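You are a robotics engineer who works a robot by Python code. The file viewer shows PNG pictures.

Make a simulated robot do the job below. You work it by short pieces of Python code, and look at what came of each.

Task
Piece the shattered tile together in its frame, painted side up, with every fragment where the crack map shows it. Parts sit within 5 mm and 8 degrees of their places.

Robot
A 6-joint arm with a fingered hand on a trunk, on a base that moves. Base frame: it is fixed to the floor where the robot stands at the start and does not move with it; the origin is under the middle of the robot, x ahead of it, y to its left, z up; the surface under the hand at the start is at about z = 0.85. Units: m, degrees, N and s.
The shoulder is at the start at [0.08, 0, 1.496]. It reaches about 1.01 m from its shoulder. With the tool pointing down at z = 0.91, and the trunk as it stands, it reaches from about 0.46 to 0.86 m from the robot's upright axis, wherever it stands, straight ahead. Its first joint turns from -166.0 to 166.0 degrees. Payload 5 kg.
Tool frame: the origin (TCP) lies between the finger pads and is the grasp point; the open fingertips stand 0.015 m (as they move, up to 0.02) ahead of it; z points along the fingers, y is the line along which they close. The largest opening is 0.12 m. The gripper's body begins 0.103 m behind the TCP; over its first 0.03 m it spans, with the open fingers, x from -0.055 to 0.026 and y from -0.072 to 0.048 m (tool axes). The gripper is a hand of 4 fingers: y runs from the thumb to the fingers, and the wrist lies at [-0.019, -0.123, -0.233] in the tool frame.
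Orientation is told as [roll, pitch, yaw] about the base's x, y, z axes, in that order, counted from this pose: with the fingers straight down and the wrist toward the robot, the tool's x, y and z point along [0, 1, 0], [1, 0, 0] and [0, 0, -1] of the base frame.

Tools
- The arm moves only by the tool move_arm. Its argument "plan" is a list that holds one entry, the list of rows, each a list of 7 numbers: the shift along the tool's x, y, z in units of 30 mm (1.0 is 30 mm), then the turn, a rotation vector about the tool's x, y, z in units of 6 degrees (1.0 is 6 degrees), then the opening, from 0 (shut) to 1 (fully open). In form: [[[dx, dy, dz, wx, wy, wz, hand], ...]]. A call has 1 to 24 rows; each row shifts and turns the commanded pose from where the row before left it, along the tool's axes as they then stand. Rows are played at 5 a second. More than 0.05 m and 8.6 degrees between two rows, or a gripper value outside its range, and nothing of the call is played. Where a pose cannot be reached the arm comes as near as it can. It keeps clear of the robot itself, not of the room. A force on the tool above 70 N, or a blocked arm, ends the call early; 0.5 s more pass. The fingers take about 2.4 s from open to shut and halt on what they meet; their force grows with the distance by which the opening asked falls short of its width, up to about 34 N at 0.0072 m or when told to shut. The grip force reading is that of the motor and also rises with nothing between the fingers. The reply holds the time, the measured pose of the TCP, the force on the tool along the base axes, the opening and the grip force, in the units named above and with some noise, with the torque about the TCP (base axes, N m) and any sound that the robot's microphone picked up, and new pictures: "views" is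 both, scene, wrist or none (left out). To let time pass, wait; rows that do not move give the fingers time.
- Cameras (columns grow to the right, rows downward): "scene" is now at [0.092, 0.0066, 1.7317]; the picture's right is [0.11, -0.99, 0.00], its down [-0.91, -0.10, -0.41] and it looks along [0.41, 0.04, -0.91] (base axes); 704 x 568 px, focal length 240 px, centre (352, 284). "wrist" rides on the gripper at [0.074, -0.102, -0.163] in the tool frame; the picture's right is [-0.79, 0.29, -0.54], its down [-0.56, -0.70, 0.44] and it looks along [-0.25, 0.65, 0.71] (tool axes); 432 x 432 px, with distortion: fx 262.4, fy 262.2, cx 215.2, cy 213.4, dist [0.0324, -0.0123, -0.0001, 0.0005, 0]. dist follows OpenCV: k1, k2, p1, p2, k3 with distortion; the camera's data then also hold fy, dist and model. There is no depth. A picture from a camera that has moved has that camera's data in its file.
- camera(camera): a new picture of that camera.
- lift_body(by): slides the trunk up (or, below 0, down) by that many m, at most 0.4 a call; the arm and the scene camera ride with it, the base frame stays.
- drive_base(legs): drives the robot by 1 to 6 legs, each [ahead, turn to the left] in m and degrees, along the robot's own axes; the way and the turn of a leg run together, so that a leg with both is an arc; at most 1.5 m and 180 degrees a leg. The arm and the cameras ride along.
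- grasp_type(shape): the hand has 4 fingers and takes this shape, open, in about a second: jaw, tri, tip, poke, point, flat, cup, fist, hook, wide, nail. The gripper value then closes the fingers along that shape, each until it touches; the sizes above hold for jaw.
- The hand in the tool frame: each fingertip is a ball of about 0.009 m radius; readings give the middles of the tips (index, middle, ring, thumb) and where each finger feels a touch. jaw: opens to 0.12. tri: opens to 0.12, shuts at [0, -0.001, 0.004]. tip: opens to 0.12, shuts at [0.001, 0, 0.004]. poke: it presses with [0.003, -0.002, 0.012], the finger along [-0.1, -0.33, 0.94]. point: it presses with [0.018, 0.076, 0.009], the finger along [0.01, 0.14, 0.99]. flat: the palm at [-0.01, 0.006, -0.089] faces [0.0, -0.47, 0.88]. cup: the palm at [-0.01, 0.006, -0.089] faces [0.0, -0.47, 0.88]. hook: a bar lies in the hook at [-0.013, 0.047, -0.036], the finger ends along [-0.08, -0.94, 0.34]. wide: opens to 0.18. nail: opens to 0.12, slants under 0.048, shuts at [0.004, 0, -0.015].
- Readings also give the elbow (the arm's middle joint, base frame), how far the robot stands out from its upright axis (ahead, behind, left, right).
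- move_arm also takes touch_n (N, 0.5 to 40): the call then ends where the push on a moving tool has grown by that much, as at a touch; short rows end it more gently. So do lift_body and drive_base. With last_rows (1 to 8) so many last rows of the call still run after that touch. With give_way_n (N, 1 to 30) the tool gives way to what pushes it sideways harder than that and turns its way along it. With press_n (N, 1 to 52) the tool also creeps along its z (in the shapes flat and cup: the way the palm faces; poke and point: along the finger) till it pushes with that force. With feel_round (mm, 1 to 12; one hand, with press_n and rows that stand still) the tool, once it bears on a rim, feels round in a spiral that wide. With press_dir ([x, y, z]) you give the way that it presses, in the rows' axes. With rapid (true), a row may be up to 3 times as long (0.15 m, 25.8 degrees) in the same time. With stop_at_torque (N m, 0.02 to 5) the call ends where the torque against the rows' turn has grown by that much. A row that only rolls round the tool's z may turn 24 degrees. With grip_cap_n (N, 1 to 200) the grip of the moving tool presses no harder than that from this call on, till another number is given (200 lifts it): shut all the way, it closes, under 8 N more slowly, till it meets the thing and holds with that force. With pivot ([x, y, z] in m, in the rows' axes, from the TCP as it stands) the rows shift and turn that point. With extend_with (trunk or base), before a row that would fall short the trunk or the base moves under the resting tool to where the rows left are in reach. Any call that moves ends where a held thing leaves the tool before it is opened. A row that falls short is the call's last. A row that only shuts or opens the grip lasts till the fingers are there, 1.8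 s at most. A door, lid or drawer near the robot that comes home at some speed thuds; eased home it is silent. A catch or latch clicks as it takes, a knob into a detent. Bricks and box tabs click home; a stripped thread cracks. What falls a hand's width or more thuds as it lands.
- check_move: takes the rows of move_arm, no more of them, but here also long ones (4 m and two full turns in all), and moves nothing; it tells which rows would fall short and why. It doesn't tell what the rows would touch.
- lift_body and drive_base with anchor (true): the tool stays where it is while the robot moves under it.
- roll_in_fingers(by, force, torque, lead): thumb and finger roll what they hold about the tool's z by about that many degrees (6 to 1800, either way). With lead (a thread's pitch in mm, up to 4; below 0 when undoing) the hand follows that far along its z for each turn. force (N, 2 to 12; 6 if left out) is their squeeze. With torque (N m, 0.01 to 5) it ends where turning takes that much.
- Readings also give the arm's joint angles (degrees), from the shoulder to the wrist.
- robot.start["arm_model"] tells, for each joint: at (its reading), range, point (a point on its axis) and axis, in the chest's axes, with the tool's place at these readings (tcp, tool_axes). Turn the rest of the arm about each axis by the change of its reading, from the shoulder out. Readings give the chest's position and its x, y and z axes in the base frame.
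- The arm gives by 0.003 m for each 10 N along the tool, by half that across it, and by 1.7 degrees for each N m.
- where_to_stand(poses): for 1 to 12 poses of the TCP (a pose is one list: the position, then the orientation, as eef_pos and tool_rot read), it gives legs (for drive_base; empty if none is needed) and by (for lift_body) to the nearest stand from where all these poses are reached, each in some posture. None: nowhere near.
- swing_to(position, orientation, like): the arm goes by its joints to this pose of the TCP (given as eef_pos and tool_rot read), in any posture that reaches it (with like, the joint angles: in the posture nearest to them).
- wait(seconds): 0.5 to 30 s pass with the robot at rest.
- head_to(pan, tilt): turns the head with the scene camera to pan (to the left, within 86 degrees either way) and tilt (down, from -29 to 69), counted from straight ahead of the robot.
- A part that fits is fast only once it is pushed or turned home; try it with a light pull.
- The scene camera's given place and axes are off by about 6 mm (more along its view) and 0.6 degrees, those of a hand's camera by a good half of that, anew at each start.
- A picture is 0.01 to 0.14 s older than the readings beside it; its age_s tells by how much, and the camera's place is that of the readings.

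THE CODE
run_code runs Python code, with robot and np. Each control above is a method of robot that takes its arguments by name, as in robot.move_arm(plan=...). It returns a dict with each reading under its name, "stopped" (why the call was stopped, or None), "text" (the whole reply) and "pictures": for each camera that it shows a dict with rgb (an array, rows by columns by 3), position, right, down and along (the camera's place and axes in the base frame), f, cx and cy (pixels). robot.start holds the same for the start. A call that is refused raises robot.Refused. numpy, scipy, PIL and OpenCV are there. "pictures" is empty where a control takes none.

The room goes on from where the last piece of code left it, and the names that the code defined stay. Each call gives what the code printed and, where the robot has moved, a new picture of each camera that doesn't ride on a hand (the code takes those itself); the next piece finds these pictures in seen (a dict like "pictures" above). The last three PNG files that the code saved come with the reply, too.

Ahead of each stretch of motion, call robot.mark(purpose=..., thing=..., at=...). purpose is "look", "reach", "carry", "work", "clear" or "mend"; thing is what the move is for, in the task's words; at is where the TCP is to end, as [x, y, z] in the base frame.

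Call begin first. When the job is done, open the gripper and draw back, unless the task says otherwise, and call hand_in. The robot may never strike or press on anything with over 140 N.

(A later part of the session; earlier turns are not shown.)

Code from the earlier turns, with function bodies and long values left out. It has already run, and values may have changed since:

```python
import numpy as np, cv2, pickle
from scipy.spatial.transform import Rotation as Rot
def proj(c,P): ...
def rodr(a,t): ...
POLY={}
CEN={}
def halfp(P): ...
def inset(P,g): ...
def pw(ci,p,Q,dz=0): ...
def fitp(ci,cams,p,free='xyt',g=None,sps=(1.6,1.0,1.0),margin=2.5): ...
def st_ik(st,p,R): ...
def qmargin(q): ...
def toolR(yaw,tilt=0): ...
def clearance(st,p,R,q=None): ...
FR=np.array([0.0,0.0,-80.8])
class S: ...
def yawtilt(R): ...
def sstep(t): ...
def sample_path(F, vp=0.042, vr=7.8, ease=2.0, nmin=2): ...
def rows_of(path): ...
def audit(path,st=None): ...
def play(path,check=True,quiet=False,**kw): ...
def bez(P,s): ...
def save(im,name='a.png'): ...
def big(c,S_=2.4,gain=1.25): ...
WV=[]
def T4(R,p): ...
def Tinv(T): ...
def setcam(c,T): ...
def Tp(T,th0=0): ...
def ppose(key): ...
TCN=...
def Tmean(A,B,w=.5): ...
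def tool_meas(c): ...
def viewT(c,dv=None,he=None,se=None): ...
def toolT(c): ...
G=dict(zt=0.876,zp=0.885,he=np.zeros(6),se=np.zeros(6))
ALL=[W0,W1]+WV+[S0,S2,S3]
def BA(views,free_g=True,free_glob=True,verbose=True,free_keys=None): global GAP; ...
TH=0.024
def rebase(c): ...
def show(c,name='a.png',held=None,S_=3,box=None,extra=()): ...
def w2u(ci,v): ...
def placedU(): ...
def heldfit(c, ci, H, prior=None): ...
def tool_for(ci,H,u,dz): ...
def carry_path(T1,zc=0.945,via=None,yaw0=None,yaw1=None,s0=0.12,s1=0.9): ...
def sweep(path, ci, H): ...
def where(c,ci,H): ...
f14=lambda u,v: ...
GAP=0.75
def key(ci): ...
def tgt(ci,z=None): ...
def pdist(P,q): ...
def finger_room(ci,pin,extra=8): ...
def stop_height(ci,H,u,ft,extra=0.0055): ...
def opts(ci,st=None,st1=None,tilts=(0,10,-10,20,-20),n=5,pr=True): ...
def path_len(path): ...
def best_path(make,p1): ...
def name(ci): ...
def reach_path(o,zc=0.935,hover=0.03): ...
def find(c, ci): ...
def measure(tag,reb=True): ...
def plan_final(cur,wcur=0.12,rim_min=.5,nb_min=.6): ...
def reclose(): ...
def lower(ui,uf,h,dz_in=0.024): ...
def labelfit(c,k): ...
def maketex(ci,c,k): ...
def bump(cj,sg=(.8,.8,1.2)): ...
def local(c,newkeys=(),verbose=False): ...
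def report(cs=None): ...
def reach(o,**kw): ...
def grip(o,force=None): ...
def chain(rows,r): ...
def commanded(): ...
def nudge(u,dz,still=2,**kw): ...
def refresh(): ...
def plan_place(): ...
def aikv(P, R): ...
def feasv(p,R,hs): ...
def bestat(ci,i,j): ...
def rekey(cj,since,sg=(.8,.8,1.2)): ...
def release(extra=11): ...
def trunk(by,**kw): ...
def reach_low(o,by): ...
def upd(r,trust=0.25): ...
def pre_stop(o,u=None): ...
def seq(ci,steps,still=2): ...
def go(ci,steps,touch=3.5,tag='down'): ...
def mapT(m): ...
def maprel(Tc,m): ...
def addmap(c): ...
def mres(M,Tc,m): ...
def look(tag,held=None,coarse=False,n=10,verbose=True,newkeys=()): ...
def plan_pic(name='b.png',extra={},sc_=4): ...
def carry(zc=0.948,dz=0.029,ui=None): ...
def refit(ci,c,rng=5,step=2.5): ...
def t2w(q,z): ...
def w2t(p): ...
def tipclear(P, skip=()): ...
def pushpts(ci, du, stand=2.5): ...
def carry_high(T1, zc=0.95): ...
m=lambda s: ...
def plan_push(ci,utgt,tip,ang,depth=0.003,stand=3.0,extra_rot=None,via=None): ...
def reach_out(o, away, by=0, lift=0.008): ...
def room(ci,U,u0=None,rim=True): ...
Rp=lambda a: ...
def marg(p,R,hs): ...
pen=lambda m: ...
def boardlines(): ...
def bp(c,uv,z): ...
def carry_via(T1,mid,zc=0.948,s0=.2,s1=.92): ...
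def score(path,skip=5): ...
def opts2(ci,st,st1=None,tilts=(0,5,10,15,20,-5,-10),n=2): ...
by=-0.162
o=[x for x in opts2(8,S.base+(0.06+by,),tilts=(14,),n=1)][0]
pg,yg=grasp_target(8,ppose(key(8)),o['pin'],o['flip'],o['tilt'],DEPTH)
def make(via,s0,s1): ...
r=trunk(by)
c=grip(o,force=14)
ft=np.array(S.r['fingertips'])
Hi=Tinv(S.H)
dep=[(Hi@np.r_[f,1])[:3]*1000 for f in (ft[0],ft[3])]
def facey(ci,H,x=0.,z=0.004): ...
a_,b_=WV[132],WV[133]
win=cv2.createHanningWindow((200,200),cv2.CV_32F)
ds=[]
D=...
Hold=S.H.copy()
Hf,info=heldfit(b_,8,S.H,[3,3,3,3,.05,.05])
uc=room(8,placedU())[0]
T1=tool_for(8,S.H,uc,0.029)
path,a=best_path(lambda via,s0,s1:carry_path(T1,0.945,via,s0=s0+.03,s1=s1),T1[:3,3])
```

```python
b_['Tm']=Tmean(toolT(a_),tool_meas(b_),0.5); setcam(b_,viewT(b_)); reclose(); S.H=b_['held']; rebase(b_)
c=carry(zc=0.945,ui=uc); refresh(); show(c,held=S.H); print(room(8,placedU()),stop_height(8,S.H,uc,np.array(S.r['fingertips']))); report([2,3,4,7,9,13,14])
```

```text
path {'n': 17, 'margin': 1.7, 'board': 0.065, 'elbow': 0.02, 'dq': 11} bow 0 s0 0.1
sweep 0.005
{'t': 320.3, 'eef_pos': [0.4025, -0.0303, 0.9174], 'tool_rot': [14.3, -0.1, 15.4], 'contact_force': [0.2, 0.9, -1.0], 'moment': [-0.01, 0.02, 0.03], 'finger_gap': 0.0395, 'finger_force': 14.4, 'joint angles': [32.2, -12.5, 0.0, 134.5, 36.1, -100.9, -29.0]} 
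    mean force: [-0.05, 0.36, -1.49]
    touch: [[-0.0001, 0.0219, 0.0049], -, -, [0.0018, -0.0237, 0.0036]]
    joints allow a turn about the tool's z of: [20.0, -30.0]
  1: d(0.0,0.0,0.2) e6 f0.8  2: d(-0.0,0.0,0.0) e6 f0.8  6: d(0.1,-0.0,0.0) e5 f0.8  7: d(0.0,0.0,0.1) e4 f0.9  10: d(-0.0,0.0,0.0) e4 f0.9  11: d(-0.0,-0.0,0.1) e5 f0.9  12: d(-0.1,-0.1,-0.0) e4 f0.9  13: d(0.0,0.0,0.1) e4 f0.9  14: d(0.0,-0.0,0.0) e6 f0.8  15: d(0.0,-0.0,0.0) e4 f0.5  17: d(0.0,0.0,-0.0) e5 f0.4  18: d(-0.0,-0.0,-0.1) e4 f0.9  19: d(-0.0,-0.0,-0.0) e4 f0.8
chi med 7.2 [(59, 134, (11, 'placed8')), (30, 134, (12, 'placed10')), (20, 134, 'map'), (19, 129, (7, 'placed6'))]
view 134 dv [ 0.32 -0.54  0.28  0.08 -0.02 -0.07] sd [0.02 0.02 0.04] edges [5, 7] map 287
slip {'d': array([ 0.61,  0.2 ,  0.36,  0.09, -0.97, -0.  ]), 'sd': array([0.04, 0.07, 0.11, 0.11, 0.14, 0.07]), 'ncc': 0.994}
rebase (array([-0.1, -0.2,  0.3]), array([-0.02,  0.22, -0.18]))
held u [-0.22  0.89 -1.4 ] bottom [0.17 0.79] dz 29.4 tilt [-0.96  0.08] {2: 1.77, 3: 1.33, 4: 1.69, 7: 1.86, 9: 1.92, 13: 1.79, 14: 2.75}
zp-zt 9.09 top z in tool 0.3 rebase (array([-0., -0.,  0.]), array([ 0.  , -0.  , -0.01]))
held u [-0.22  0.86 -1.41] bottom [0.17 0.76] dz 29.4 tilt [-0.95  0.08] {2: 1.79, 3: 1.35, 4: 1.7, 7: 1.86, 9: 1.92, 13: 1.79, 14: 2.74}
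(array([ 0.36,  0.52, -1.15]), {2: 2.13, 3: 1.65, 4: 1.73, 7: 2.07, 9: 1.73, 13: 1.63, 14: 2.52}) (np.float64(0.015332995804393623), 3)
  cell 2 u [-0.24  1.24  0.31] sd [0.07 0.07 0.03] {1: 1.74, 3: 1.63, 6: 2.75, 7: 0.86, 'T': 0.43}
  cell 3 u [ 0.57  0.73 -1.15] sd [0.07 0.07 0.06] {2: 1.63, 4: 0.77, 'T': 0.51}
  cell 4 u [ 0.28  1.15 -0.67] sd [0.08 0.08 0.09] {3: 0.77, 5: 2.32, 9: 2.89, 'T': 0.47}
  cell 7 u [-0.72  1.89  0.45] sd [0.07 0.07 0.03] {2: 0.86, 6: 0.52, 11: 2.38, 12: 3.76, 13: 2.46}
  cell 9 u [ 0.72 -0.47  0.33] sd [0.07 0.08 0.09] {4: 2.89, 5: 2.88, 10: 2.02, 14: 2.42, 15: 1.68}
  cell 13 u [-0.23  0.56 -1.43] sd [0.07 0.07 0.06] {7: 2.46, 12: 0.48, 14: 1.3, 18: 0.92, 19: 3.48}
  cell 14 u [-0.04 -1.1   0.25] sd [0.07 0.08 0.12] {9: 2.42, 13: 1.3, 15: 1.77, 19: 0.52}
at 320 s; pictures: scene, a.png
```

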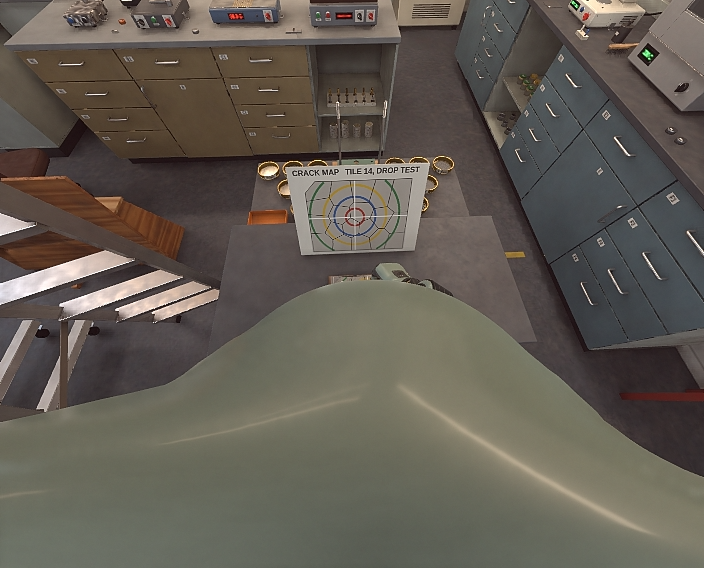

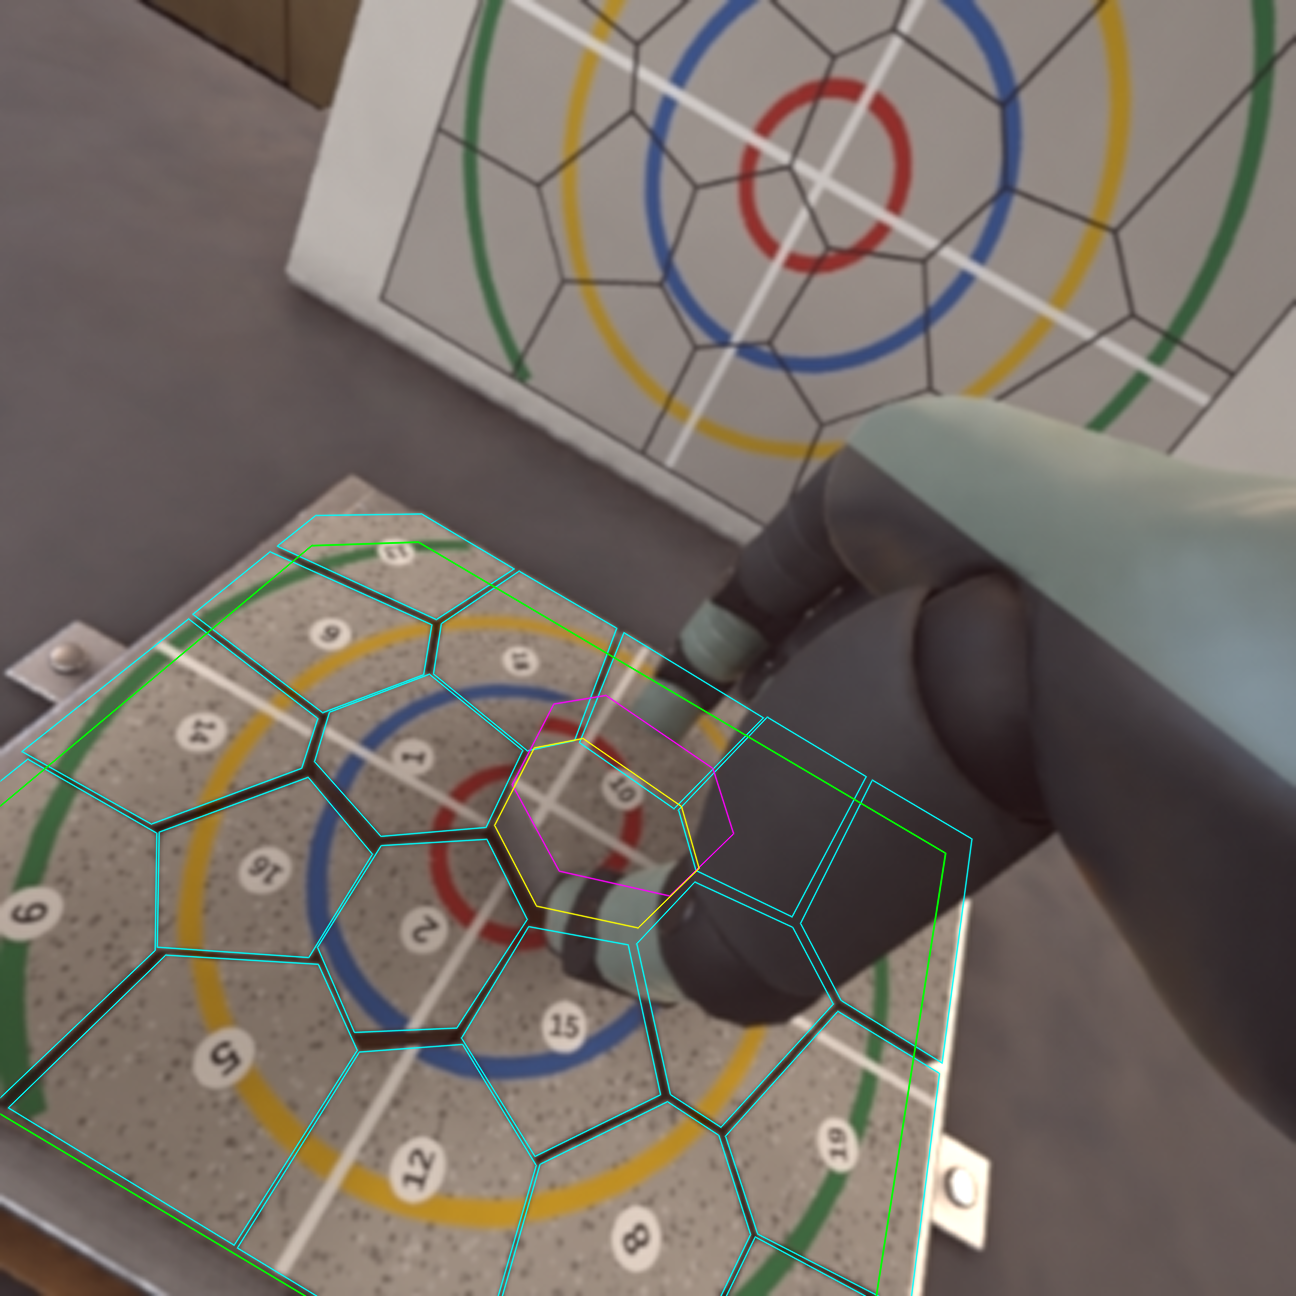

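```python
uc=room(8,placedU())[0]; c=nudge(uc,0.0258,still=1,touch_n=2.5); show(c,held=S.H,S_=6,box=(120,200,270,350))
```

```text
{'t': 321.0, 'eef_pos': [0.4014, -0.0316, 0.9133], 'tool_rot': [15.2, -0.6, 16.1], 'contact_force': [0.5, -0.5, -1.8], 'moment': [-0.05, -0.02, 0.0], 'finger_gap': 0.0395, 'finger_force': 14.0, 'joint angles': [33.1, -12.5, 0.0, 133.3, 37.4, -100.6, -30.1]} 
    touch: [[0.001, 0.0223, 0.0044], -, -, [0.0005, -0.0234, 0.0035]]
    joints allow a turn about the tool's z of: [20.0, -30.0]
  1: d(0.0,0.0,0.2) e6 f0.8  2: d(-0.0,-0.0,0.1) e7 f0.8  6: d(0.0,-0.0,0.1) e5 f0.8  7: d(-0.0,0.0,-0.0) e4 f0.9  10: d(0.0,0.0,0.0) e4 f0.9  11: d(-0.0,-0.0,0.0) e5 f0.9  12: d(-0.0,-0.0,0.0) e5 f0.9  13: d(0.0,-0.0,0.1) e4 f0.9  14: d(0.0,-0.0,0.0) e6 f0.8  15: d(0.0,-0.0,0.0) e4 f0.5  17: d(0.0,0.1,-0.1) e5 f0.4  18: d(-0.0,-0.0,-0.1) e4 f0.9  19: d(0.0,-0.0,-0.0) e4 f0.8
chi med 7.1 [(53, 134, (11, 'placed8')), (52, 135, (11, 'placed8')), (32, 135, 'map'), (20, 134, (12, 'placed10'))]
view 135 dv [ 0.8  -0.33 -0.16 -0.07  0.1   0.02] sd [0.01 0.01 0.03] edges [5] map 288
slip {'d': array([ 0.64,  0.16,  0.29,  0.05, -1.  , -0.05]), 'sd': array([0.04, 0.07, 0.11, 0.11, 0.14, 0.07]), 'ncc': 0.994}
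held u [ 0.63  1.27 -0.92] bottom [0.59 1.42] dz 25.8 tilt [ 0.15 -0.33] {2: 1.74, 3: 0.68, 4: 1.01, 7: 2.43, 9: 1.88, 13: 2.47, 14: 3.35}
at 321 s; pictures: scene, a.png
```

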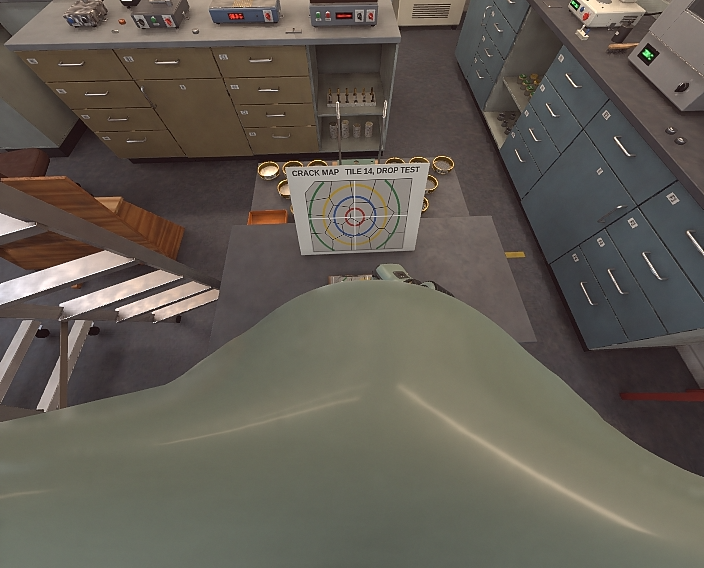

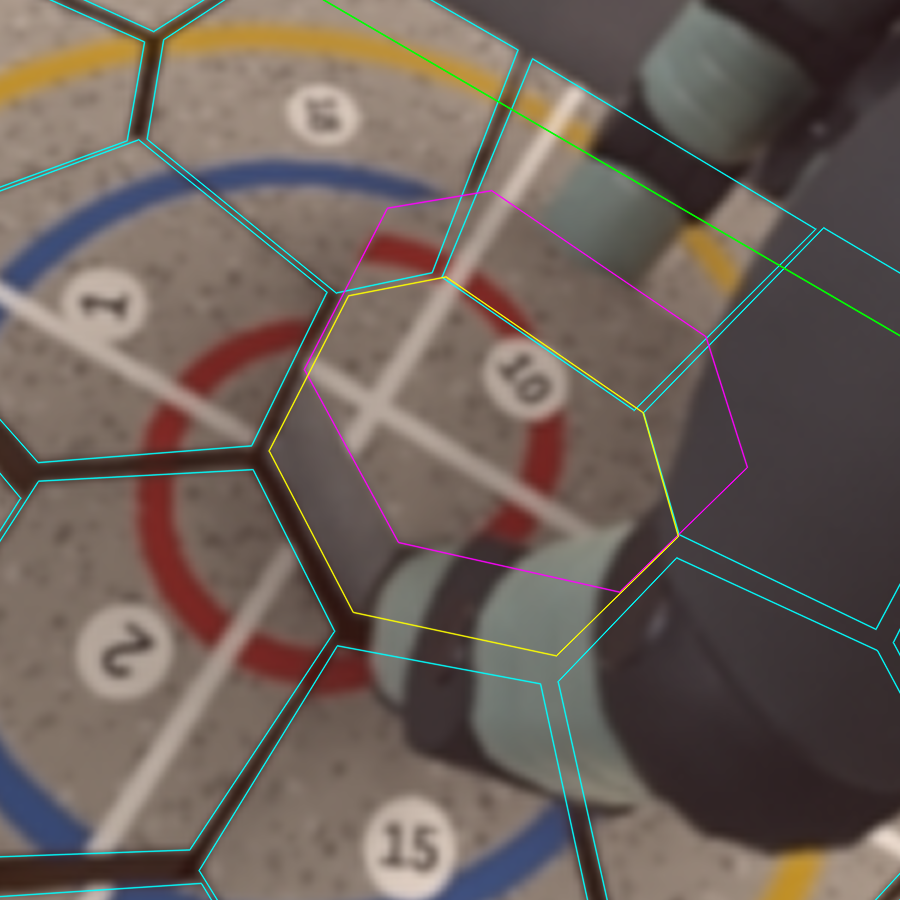

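```python
p_=Tp(T4(S.R,S.p)@S.H,FR[2]); print('aim now',np.round(w2u(8,np.r_[pw(8,p_,CEN[8],-TH)[:2],p_[3]]),2))
ua=uc+np.array([-0.1,-0.5,0.1])
c=go(8,[(ua,0.0254),(ua,0.0232),(ua,0.0198),(ua,0.0164)],touch=2.5); show(c,held=S.H,S_=6,box=(120,200,270,350))
```

```text
aim now [ 0.43  0.59 -1.03]
{'t': 322.7, 'eef_pos': [0.4015, -0.03, 0.9034], 'tool_rot': [15.1, -0.5, 16.1], 'contact_force': [0.1, -0.4, 0.1], 'moment': [0.01, 0.06, -0.05], 'finger_gap': 0.0395, 'finger_force': 14.1, 'joint angles': [33.0, -13.2, 0.0, 132.2, 37.1, -99.1, -31.2]} STOPPED: stopped in row 6: the force on the tool changed by as much as was asked; the commanded pose now lies on the row's line, as far along as the tool got
    mean force: [0.68, -0.59, -0.22]
    touch: [[0.0003, 0.0227, 0.0049], -, -, [0.0008, -0.0247, 0.0053]]
    joints allow a turn about the tool's z of: [10.0, -30.0]
    stopped in row 6: the force on the tool changed by as much as was asked; the commanded pose now lies on the row's line, as far along as the tool got
  1: d(0.0,0.1,0.2) e7 f0.8  2: d(-0.0,-0.0,0.1) e6 f0.8  6: d(0.1,-0.0,0.0) e5 f0.9  7: d(-0.0,0.0,-0.0) e4 f0.9  10: d(0.0,0.0,-0.0) e4 f0.9  11: d(0.0,-0.0,0.1) e5 f0.9  12: d(-0.1,-0.0,-0.0) e4 f0.9  13: d(0.0,-0.0,0.1) e4 f0.9  14: d(-0.0,0.0,-0.2) e6 f0.7  15: d(0.0,-0.0,0.0) e4 f0.5  17: d(0.0,0.1,-0.2) e6 f0.4  18: d(-0.0,-0.0,-0.2) e4 f0.9  19: d(0.0,-0.0,-0.0) e5 f0.8
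chi med 6.8 [(71, 136, (11, 'placed8')), (53, 134, (11, 'placed8')), (50, 135, (11, 'placed8')), (34, 135, (1, 'placed5'))]
view 136 dv [ 0.44 -0.51  0.23  0.08 -0.02  0.07] sd [0.01 0.01 0.03] edges [5] map 264
slip {'d': array([ 0.69,  0.15,  0.23,  0.13, -0.98,  0.01]), 'sd': array([0.04, 0.07, 0.11, 0.11, 0.15, 0.07]), 'ncc': 0.994}
held u [-0.48  0.51 -0.93] bottom [-0.45  0.53] dz 15.8 tilt [-0.05 -0.06] {2: 1.57, 3: 1.66, 4: 2.38, 7: 1.31, 9: 2.56, 13: 1.16, 14: 2.86}
at 323 s; pictures: scene, a.png
```

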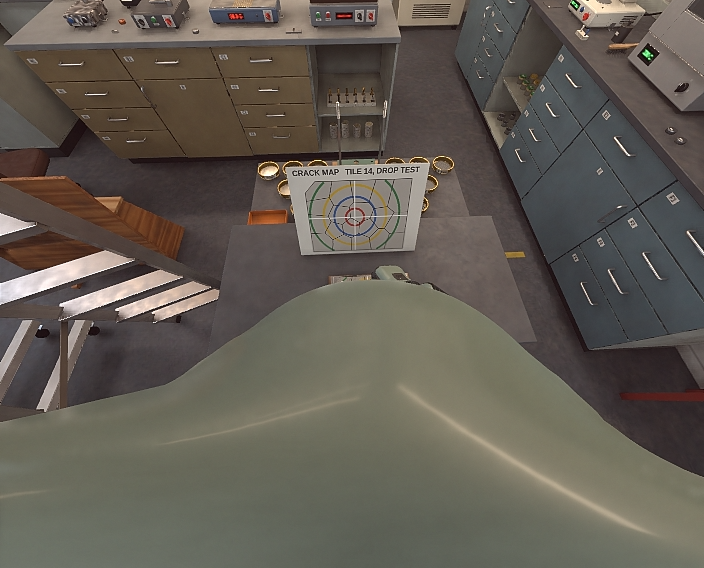

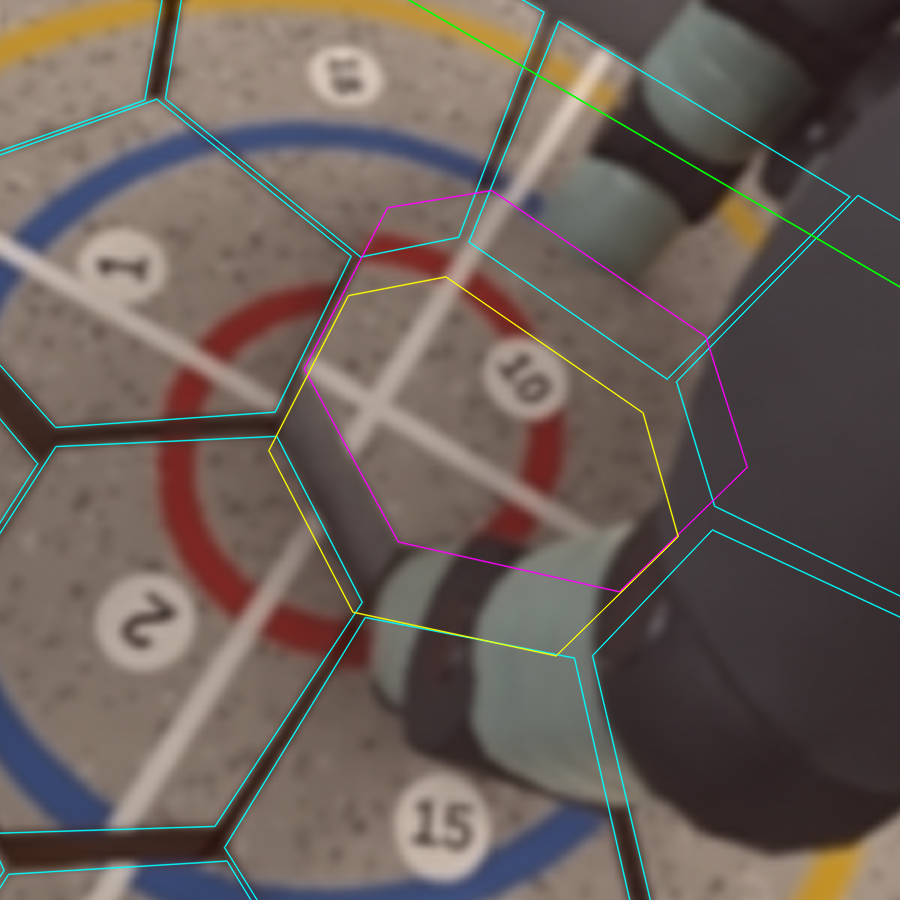

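```python
c=release()
if key(8) not in c['F']: refit(8,c)
show(c)
x,vs=fitp(8,[c],ppose(key(8)),'xyztr',sps=(1,1)); print(np.round((x[:3]-ppose(key(8))[:3])*1000,1),np.round(x[3:6],1))
```

```text
{'t': 324.3, 'eef_pos': [0.4015, -0.0301, 0.9035], 'tool_rot': [15.1, -0.5, 16.1], 'contact_force': [-0.4, 0.2, -0.3], 'moment': [0.03, 0.04, -0.04], 'finger_gap': 0.057, 'finger_force': 0.0, 'joint angles': [33.0, -13.2, 0.0, 132.2, 37.2, -99.1, -31.2]} 
    mean force: [0.32, 0.15, 0.04]
    joints allow a turn about the tool's z of: [10.0, -30.0]
  1: d(0.0,0.0,0.0) e7 f0.8  2: d(-0.0,-0.0,0.0) e7 f0.9  6: d(0.0,-0.0,-0.0) e5 f0.9  7: d(-0.0,0.0,-0.0) e4 f0.9  8: d(-0.0,-0.0,-0.0) e4 f0.7  10: d(-0.0,0.0,0.0) e4 f0.9  11: d(-0.0,-0.0,0.0) e5 f0.9  12: d(0.0,-0.0,-0.0) e5 f0.9  13: d(-0.0,-0.0,0.0) e4 f0.9  14: d(0.0,0.0,0.0) e9 f0.6  15: d(0.0,-0.0,0.0) e4 f0.5  17: d(0.0,0.0,-0.2) e6 f0.4  18: d(0.0,0.0,0.0) e4 f0.9  19: d(0.0,-0.0,-0.0) e5 f0.8
chi med 6.7 [(68, 136, (11, 'placed8')), (52, 134, (11, 'placed8')), (49, 135, (11, 'placed8')), (45, 137, (11, 'placed9'))]
view 137 dv [ 0.37 -0.49  0.08  0.09  0.04  0.02] sd [0.03 0.03 0.07] edges [5] map 265
fit shift on release [ 0.97 -1.67 -0.25]
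  cell 8 u [ 0.49 -1.16 -1.17] sd [0.05 0.04 0.07] {2: 3.38, 3: 3.31, 4: 2.69, 7: 2.13, 9: 1.05, 13: 0.36, 14: 0.98}
  cell 13 u [-0.16  0.47 -1.34] sd [0.04 0.04 0.08] {7: 2.7, 8: 0.36, 12: 0.5, 14: 1.51, 18: 0.84, 19: 3.45}
  cell 14 u [ 0.16 -1.09  0.  ] sd [0.07 0.07 0.19] {8: 0.98, 9: 2.2, 13: 1.51, 15: 1.82, 19: 0.55}
  cell 9 u [ 0.73 -0.46  0.34] sd [0.8 0.8 1.2] {4: 2.89, 5: 2.89, 8: 1.05, 10: 2.17, 14: 2.2, 15: 1.61}
  cell 4 u [ 0.28  1.16 -0.66] sd [0.8 0.8 1.2] {3: 0.77, 5: 2.33, 8: 2.69, 9: 2.89, 'T': 0.46}
  cell 3 u [ 0.56  0.74 -1.14] sd [0.8 0.8 1.2] {2: 1.49, 4: 0.77, 8: 3.31, 'T': 0.51}
  cell 2 u [-0.16  1.36  0.38] sd [0.06 0.05 0.11] {1: 1.93, 3: 1.49, 6: 2.76, 7: 0.98, 8: 3.38, 'T': 0.29}
  cell 7 u [-0.79  1.93  0.3 ] sd [0.04 0.03 0.06] {2: 0.98, 6: 0.5, 8: 2.13, 11: 2.3, 12: 3.82, 13: 2.7}
[ 0.1  0.  -0.2] [-82.   -0.1  -0.3]
at 324 s; pictures: scene, a.png
```

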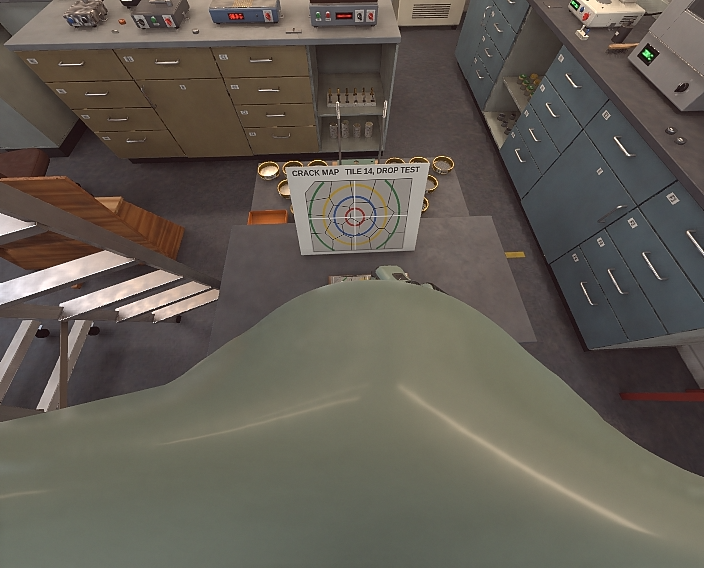

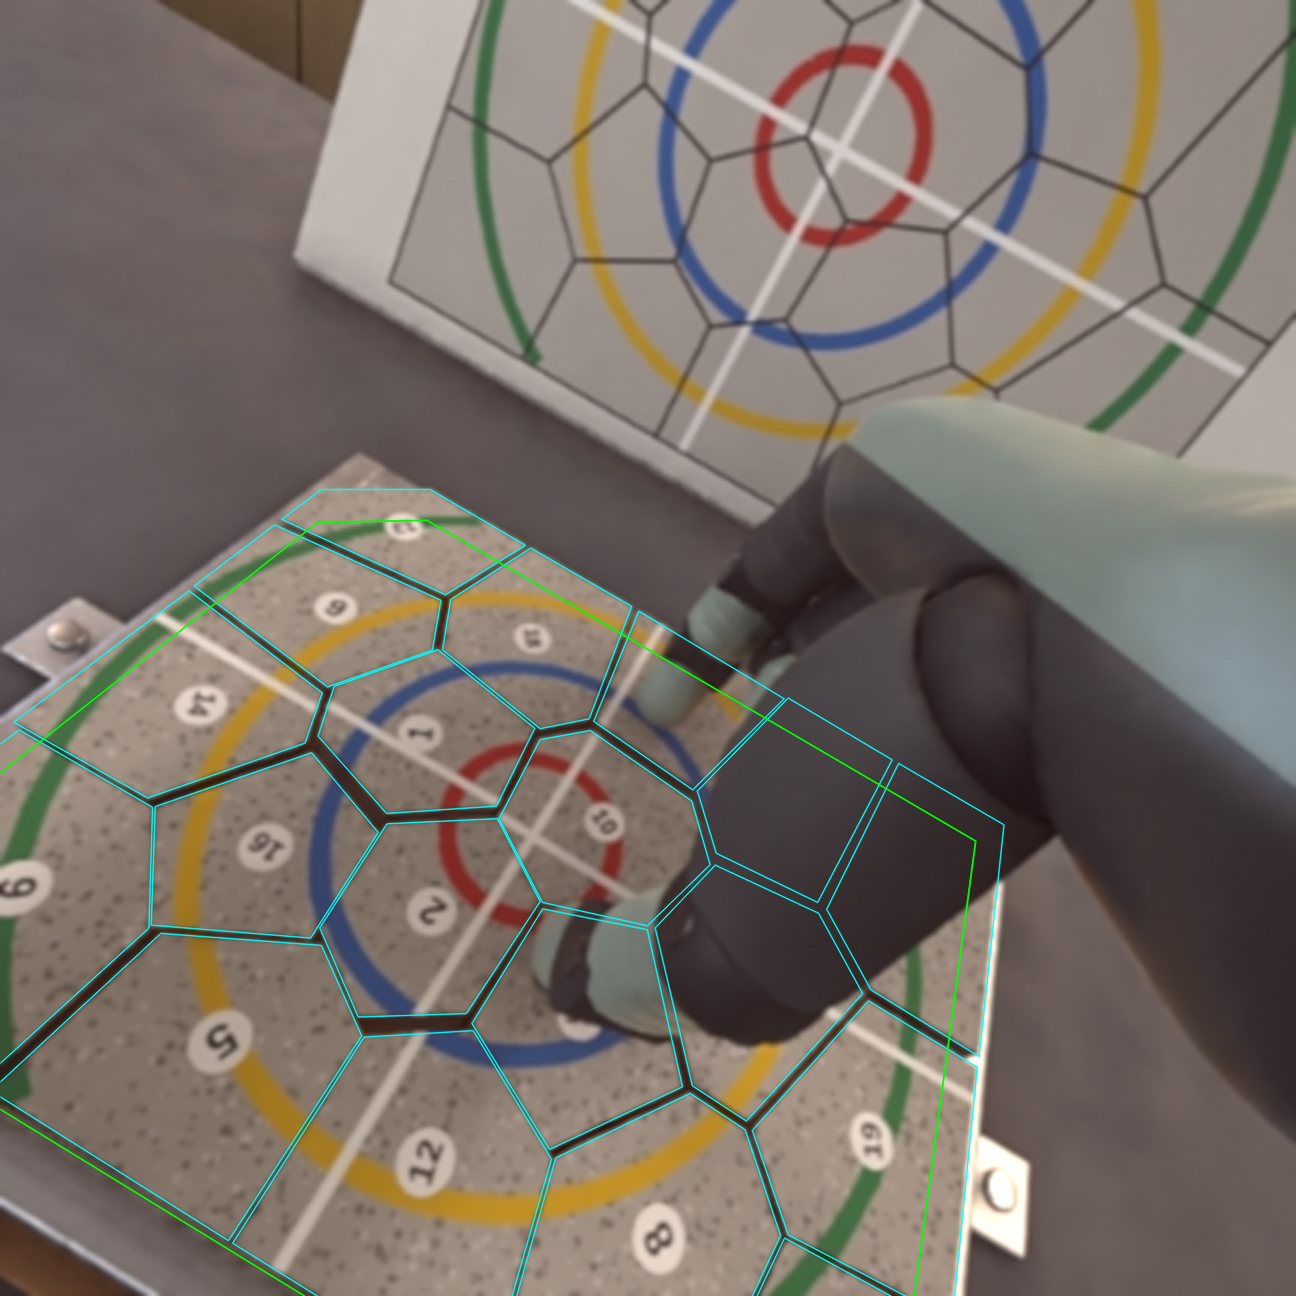

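```python
hm=cv2.dilate(WV[-1]['hand'].astype(np.uint8),np.ones((25,25),np.uint8))>0
PT=np.concatenate([pw(ci,ppose(key(ci)),np.r_[POLY[ci],CEN[ci][None]]) for ci in POLY]); cands=[]
for x in np.arange(0.40,0.58,0.03):
  for y in np.arange(-0.26,-0.02,0.04):
    for z in (0.99,1.02,1.05):
      for yw in (0,15,30,45,60):
        for tl in (0,14,25):
            R=toolR(yw,tl); p=np.array([x,y,z]); q=st_ik(S.st,p,R)
            if qmargin(q)<2: continue
            cam=dict(WV[-1]); setcam(cam,T4(R,p)@TCN); uv=proj(cam,PT)
            if not np.isfinite(uv).all(): continue
            ok=(uv.min(1)>4)&(uv.max(1)<427); u=np.clip(uv.astype(int),0,431); ok&=~hm[u[:,1],u[:,0]]
            if ok.mean()<.8: continue
            cl=clearance(S.st,p,R,q)
            if cl[0]<0.06: continue
            cands.append((-(ok.mean()*20)+np.linalg.norm(p-S.p)*4+abs(yw-16)/100+abs(tl-15)/100,ok.mean(),p,yw,tl,cl))
cands.sort(key=lambda t:t[0])
for t in cands[:6]: print(round(t[1],2),np.round(t[2],2),t[3],t[4],np.round(t[5],3))
```

```text
at 324 s; pictures: none, as the robot has not moved
```

```python
print(hm.mean(),WV[-1]['hand'].mean()); hm=cv2.dilate(WV[-1]['hand'].astype(np.uint8),np.ones((9,9),np.uint8))>0; save((hm*255).astype(np.uint8),'b.png')
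cands=[]
for x in np.arange(0.36,0.62,0.04):
  for y in np.arange(-0.34,0.1,0.04):
    for z in (0.96,0.99,1.02,1.06):
      for yw in (-20,0,15,30,45,60,80):
        for tl in (-15,0,14,25):
            R=toolR(yw,tl); p=np.array([x,y,z]); q=st_ik(S.st,p,R)
            if qmargin(q)<1: continue
            cam=dict(WV[-1]); setcam(cam,T4(R,p)@TCN); uv=np.nan_to_num(proj(cam,PT),nan=-99)
            ok=(uv.min(1)>4)&(uv.max(1)<427); u=np.clip(uv,0,431).astype(int); ok&=~hm[u[:,1],u[:,0]]
            if ok.mean()<.5: continue
            cl=clearance(S.st,p,R,q)
            if cl[0]<0.05: continue
            cands.append((-(ok.mean()*20)+np.linalg.norm(p-S.p)*4+abs(yw-16)/100+abs(tl-15)/100,ok.mean(),p,yw,tl,cl))
cands.sort(key=lambda t:t[0])
for t in cands[:8]: print(round(t[1],2),np.round(t[2],2),t[3],t[4],np.round(t[5],3))
```

```text
0.2902681327160494 0.22681970164609053
0.94 [ 0.4  -0.14  0.96] 45 -15 [0.18  0.023]
0.93 [ 0.4  -0.1   0.96] 45 -15 [0.175 0.024]
0.9 [ 0.36 -0.18  0.96] 30 -15 [0.217 0.024]
0.86 [ 0.36 -0.14  0.96] 15 0 [0.207 0.024]
0.87 [ 0.4  -0.02  0.96] 60 -15 [0.17  0.025]
0.84 [ 0.4  -0.06  0.96] 30 0 [0.158 0.023]
0.85 [ 0.44 -0.06  0.96] 60 -15 [0.14  0.024]
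0.82 [ 0.36 -0.14  0.96] 0 14 [0.21  0.024]
at 324 s; pictures: b.png
```

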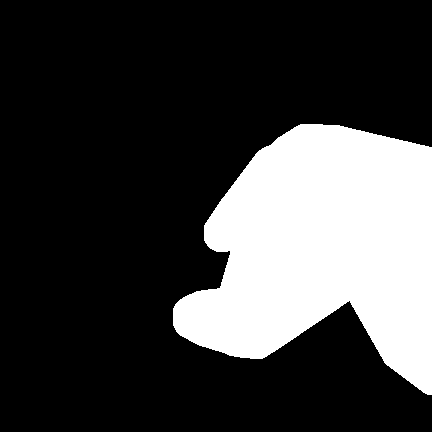

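```python
cands=[]
for x in np.arange(0.36,0.56,0.04):
  for y in np.arange(-0.30,-0.05,0.04):
    for z in (0.99,1.02):
      for yw in (15,30,45,60,75):
        for tl in (-25,-12,0,14):
          for pt in (-30,-20,-10,0):
            R=toolR(yw,tl)@rodr([1,0,0],np.radians(pt)); p=np.array([x,y,z]); q=st_ik(S.st,p,R)
            if qmargin(q)<1: continue
            cam=dict(WV[-1]); setcam(cam,T4(R,p)@TCN); uv=np.nan_to_num(proj(cam,PT),nan=-99)
            ok=(uv.min(1)>4)&(uv.max(1)<427); u=np.clip(uv,0,431).astype(int); ok&=~hm[u[:,1],u[:,0]]
            if ok.mean()<.7: continue
            cl=clearance(S.st,p,R,q)
            if cl[0]<0.05: continue
            cands.append((-(ok.mean()*20)+np.linalg.norm(p-S.p)*4+np.degrees(Rot.from_matrix(R@S.R.T).magnitude())/40,ok.mean(),p,yw,tl,pt,cl,R,q))
cands.sort(key=lambda t:t[0])
for t in cands[:8]: print(round(t[1],2),np.round(t[2],2),t[3:6],np.round(t[6],3),np.round(t[8]))
```

```text
0.9 [ 0.36 -0.1   0.99] (30, 0, -20) [0.236 0.026] [  62.  -12.  140.   64. -111.  -58.]
0.9 [ 0.36 -0.14  0.99] (30, -12, -20) [0.247 0.026] [  67.  -13.  140.   63. -108.  -71.]
0.91 [ 0.4  -0.14  0.99] (45, -25, -10) [0.21  0.024] [  54.   -9.  141.   53. -107.  -82.]
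0.91 [ 0.4  -0.06  0.99] (60, -25, -10) [0.206 0.025] [  44.  -11.  143.   56. -109.  -84.]
0.85 [ 0.4  -0.1   0.99] (30, 0, -10) [0.189 0.023] [  47.   -5.  140.   50. -111.  -48.]
0.87 [ 0.4  -0.1   0.99] (45, -12, -20) [0.208 0.023] [  54.   -7.  135.   64. -110.  -71.]
0.86 [ 0.36 -0.1   0.99] (30, 14, -30) [0.24  0.025] [  68.  -11.  130.   76. -112.  -51.]
0.86 [ 0.4  -0.06  0.99] (45, 0, -20) [0.194 0.023] [  48.   -6.  134.   65. -112.  -58.]
at 324 s; pictures: none, as the robot has not moved
```

```python
p0=S.p.copy(); R0=S.R.copy(); g0=S.g; p1=np.array([0.39,-0.13,0.995]); R1=toolR(30,-6)@rodr([1,0,0],np.radians(-17)); rv=Rot.from_matrix(R1@R0.T).as_rotvec()
F=lambda s:(bez([p0,p0+[0,0,0.045],p0+[0.0,-0.03,0.075],p1],s),Rot.from_rotvec(rv*sstep((s-.1)/.9)).as_matrix()@R0,g0+(1-g0)*np.clip((s-.2)/.7,0,1))
path=sample_path(F,vp=0.026); a=audit(path); print(a); ft=np.array(S.r['fingertips'])
for p,R,g in path: print(np.round(p,3),round(g,2),[round(((p+R@(ft[i]*[1,(g*120+18)/75,1]))[2]-G['zp'])*1000) for i in (0,3)],np.round(st_ik(S.st,p,R)))
assert a['margin']>-1.5 and a['board']>0.03
robot.mark(purpose='clear',thing='the pieced tile',at=p1.tolist()); r=play(path+[path[-1]]); assert not r['stopped']
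for k in POLY: bump(k,(.5,.5,.7))
c=look('final',n=24); report(); show(c,'a.png'); save(big(c,3),'b.png')
```

```text
{'n': 8, 'margin': 1.6, 'board': 0.13, 'elbow': 0.023, 'dq': 8}
[ 0.401 -0.03   0.912] 0.48 [20, 20] [  33.  -13.  133.   37. -101.  -31.]
[ 0.401 -0.035  0.933] 0.5 [41, 40] [  34.  -12.  136.   39. -103.  -30.]
[ 0.401 -0.046  0.952] 0.64 [64, 56] [  37.  -12.  139.   41. -104.  -36.]
[ 0.399 -0.061  0.966] 0.75 [82, 65] [  42.  -12.  141.   45. -103.  -43.]
[ 0.397 -0.08   0.978] 0.86 [99, 71] [  47.  -12.  141.   50. -104.  -51.]
[ 0.394 -0.102  0.987] 0.97 [112, 77] [  52.  -11.  141.   54. -105.  -57.]
[ 0.391 -0.121  0.993] 1.0 [120, 81] [  56.   -9.  140.   57. -107.  -59.]
[ 0.39  -0.13   0.995] 1.0 [122, 83] [  58.   -8.  139.   58. -108.  -59.]
{'t': 326.6, 'eef_pos': [0.3908, -0.1296, 0.9963], 'tool_rot': [-6.1, -16.9, 31.6], 'contact_force': [0.5, -0.4, 0.3], 'moment': [0.0, -0.01, 0.0], 'finger_gap': 0.1122, 'finger_force': 0.0, 'joint angles': [57.1, -7.4, 0.0, 138.9, 57.9, -108.0, -58.6]} 
    joints allow a turn about the tool's z of: [30.0, -10.0]
  1: d(0.0,0.0,0.0) e12 f0.7  2: d(-0.0,-0.0,-0.0) e10 f0.8  3: d(0.0,0.0,-0.0) e7 f0.8  4: d(0.0,0.0,0.0) e7 f0.8  5: d(0.0,0.0,0.0) e4 f0.8  6: d(0.0,0.0,0.0) e8 f0.8  7: d(-0.0,0.0,0.0) e7 f0.8  8: d(0.0,0.0,-0.0) e7 f0.8  9: d(0.0,0.0,-0.0) e5 f0.8  10: d(0.0,0.0,0.0) e3 f0.9  11: d(-0.0,0.0,0.0) e6 f0.3  12: d(-0.0,-0.0,-0.0) e6 f0.3  13: d(-0.0,-0.0,0.0) e5 f0.8  14: d(0.0,-0.0,0.0) e5 f0.8  15: d(-0.0,0.0,-0.0) e3 f0.9  16: d(-0.0,0.0,-0.0) e3 f1.0  19: d(-0.0,0.0,-0.0) e4 f0.3
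chi med 3.8 [(48, 137, (11, 'placed9')), (29, 138, (13, 'placed9')), (20, 137, (17, 'placed14')), (19, 138, (12, 'placed12'))]
view 138 dv [-0.74 -0.78 -0.09  0.03  0.03 -0.02] sd [0.15 0.13 0.13] edges [5, 6] map 370
  cell 1 u [-0.76  1.05 -0.25] sd [0.11 0.11 0.18] {2: 1.7, 6: 2.46, 'L': 0.87, 'T': 0.69, 'C': 0.31}
  cell 2 u [-0.19  1.16  0.41] sd [0.12 0.11 0.19] {1: 1.7, 3: 2.2, 6: 2.67, 7: 0.84, 8: 3.25, 'T': 0.47}
  cell 3 u [ 0.73  1.31 -0.07] sd [0.12 0.09 0.14] {2: 2.2, 4: 0.6, 8: 3.65, 'T': 0.43}
  cell 4 u [ 0.18  1.26 -0.81] sd [0.14 0.11 0.19] {3: 0.6, 5: 2.13, 8: 2.8, 9: 3.03, 'T': 0.33}
  cell 5 u [ 1.29  0.98 -0.05] sd [0.14 0.1  0.08] {4: 2.13, 9: 2.88, 10: 3.08, 'R': 0.41, 'T': 0.78}
  cell 6 u [-0.84 -0.27  0.47] sd [0.11 0.12 0.17] {1: 2.46, 2: 2.67, 7: 0.46, 11: 1.73, 'L': 0.77}
  cell 7 u [-0.8   1.88  0.34] sd [0.11 0.11 0.08] {2: 0.84, 6: 0.46, 8: 2.03, 11: 2.21, 12: 3.68, 13: 2.6}
  cell 8 u [ 0.4  -1.23 -1.19] sd [0.12 0.11 0.09] {2: 3.25, 3: 3.65, 4: 2.8, 7: 2.03, 9: 1.15, 13: 0.26, 14: 0.83}
  cell 9 u [ 0.72 -0.48  0.16] sd [0.13 0.11 0.08] {4: 3.03, 5: 2.88, 8: 1.15, 10: 1.95, 14: 2.37, 15: 1.64}
  cell 10 u [ 1.18 -0.78  0.31] sd [0.14 0.12 0.08] {5: 3.08, 9: 1.95, 15: 1.59, 16: 0.77, 'R': 0.42}
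  cell 11 u [-0.5  -0.91 -0.22] sd [0.11 0.14 0.12] {6: 1.73, 7: 2.21, 12: 2.6, 17: 0.83, 'L': 1.13}
  cell 12 u [ 0.88 -1.33 -1.04] sd [0.13 0.15 0.21] {7: 3.68, 11: 2.6, 13: 0.43, 17: 0.42, 18: 1.35}
  cell 13 u [-0.22  0.49 -1.38] sd [0.12 0.13 0.13] {7: 2.6, 8: 0.26, 12: 0.43, 14: 1.32, 18: 0.83, 19: 3.34}
  cell 14 u [-0.01 -1.11  0.31] sd [0.12 0.12 0.11] {8: 0.83, 9: 2.37, 13: 1.32, 15: 1.71, 19: 0.33}
  cell 15 u [ 0.83 -0.68  0.09] sd [0.13 0.14 0.08] {9: 1.64, 10: 1.59, 14: 1.71, 16: 0.86, 19: 0.71, 'B': 1.07}
  cell 16 u [ 0.62 -0.39 -0.61] sd [0.14 0.14 0.07] {10: 0.77, 15: 0.86, 'R': 0.85, 'B': 1.15}
  cell 17 u [ 1.37 -0.46 -0.69] sd [0.5 0.5 0.7] {11: 0.83, 12: 0.42, 18: 2.56, 'L': 2.79, 'B': 1.01}
  cell 18 u [ 2.48 -0.56 -0.65] sd [0.5  0.5  0.71] {12: 1.35, 13: 0.83, 17: 2.56, 19: 0.43, 'B': 0.94}
  cell 19 u [ 1.47 -0.81 -0.57] sd [0.12 0.15 0.14] {13: 3.34, 14: 0.33, 15: 0.71, 18: 0.43, 'B': 0.68}
at 332 s; pictures: scene, a.png, b.png
```

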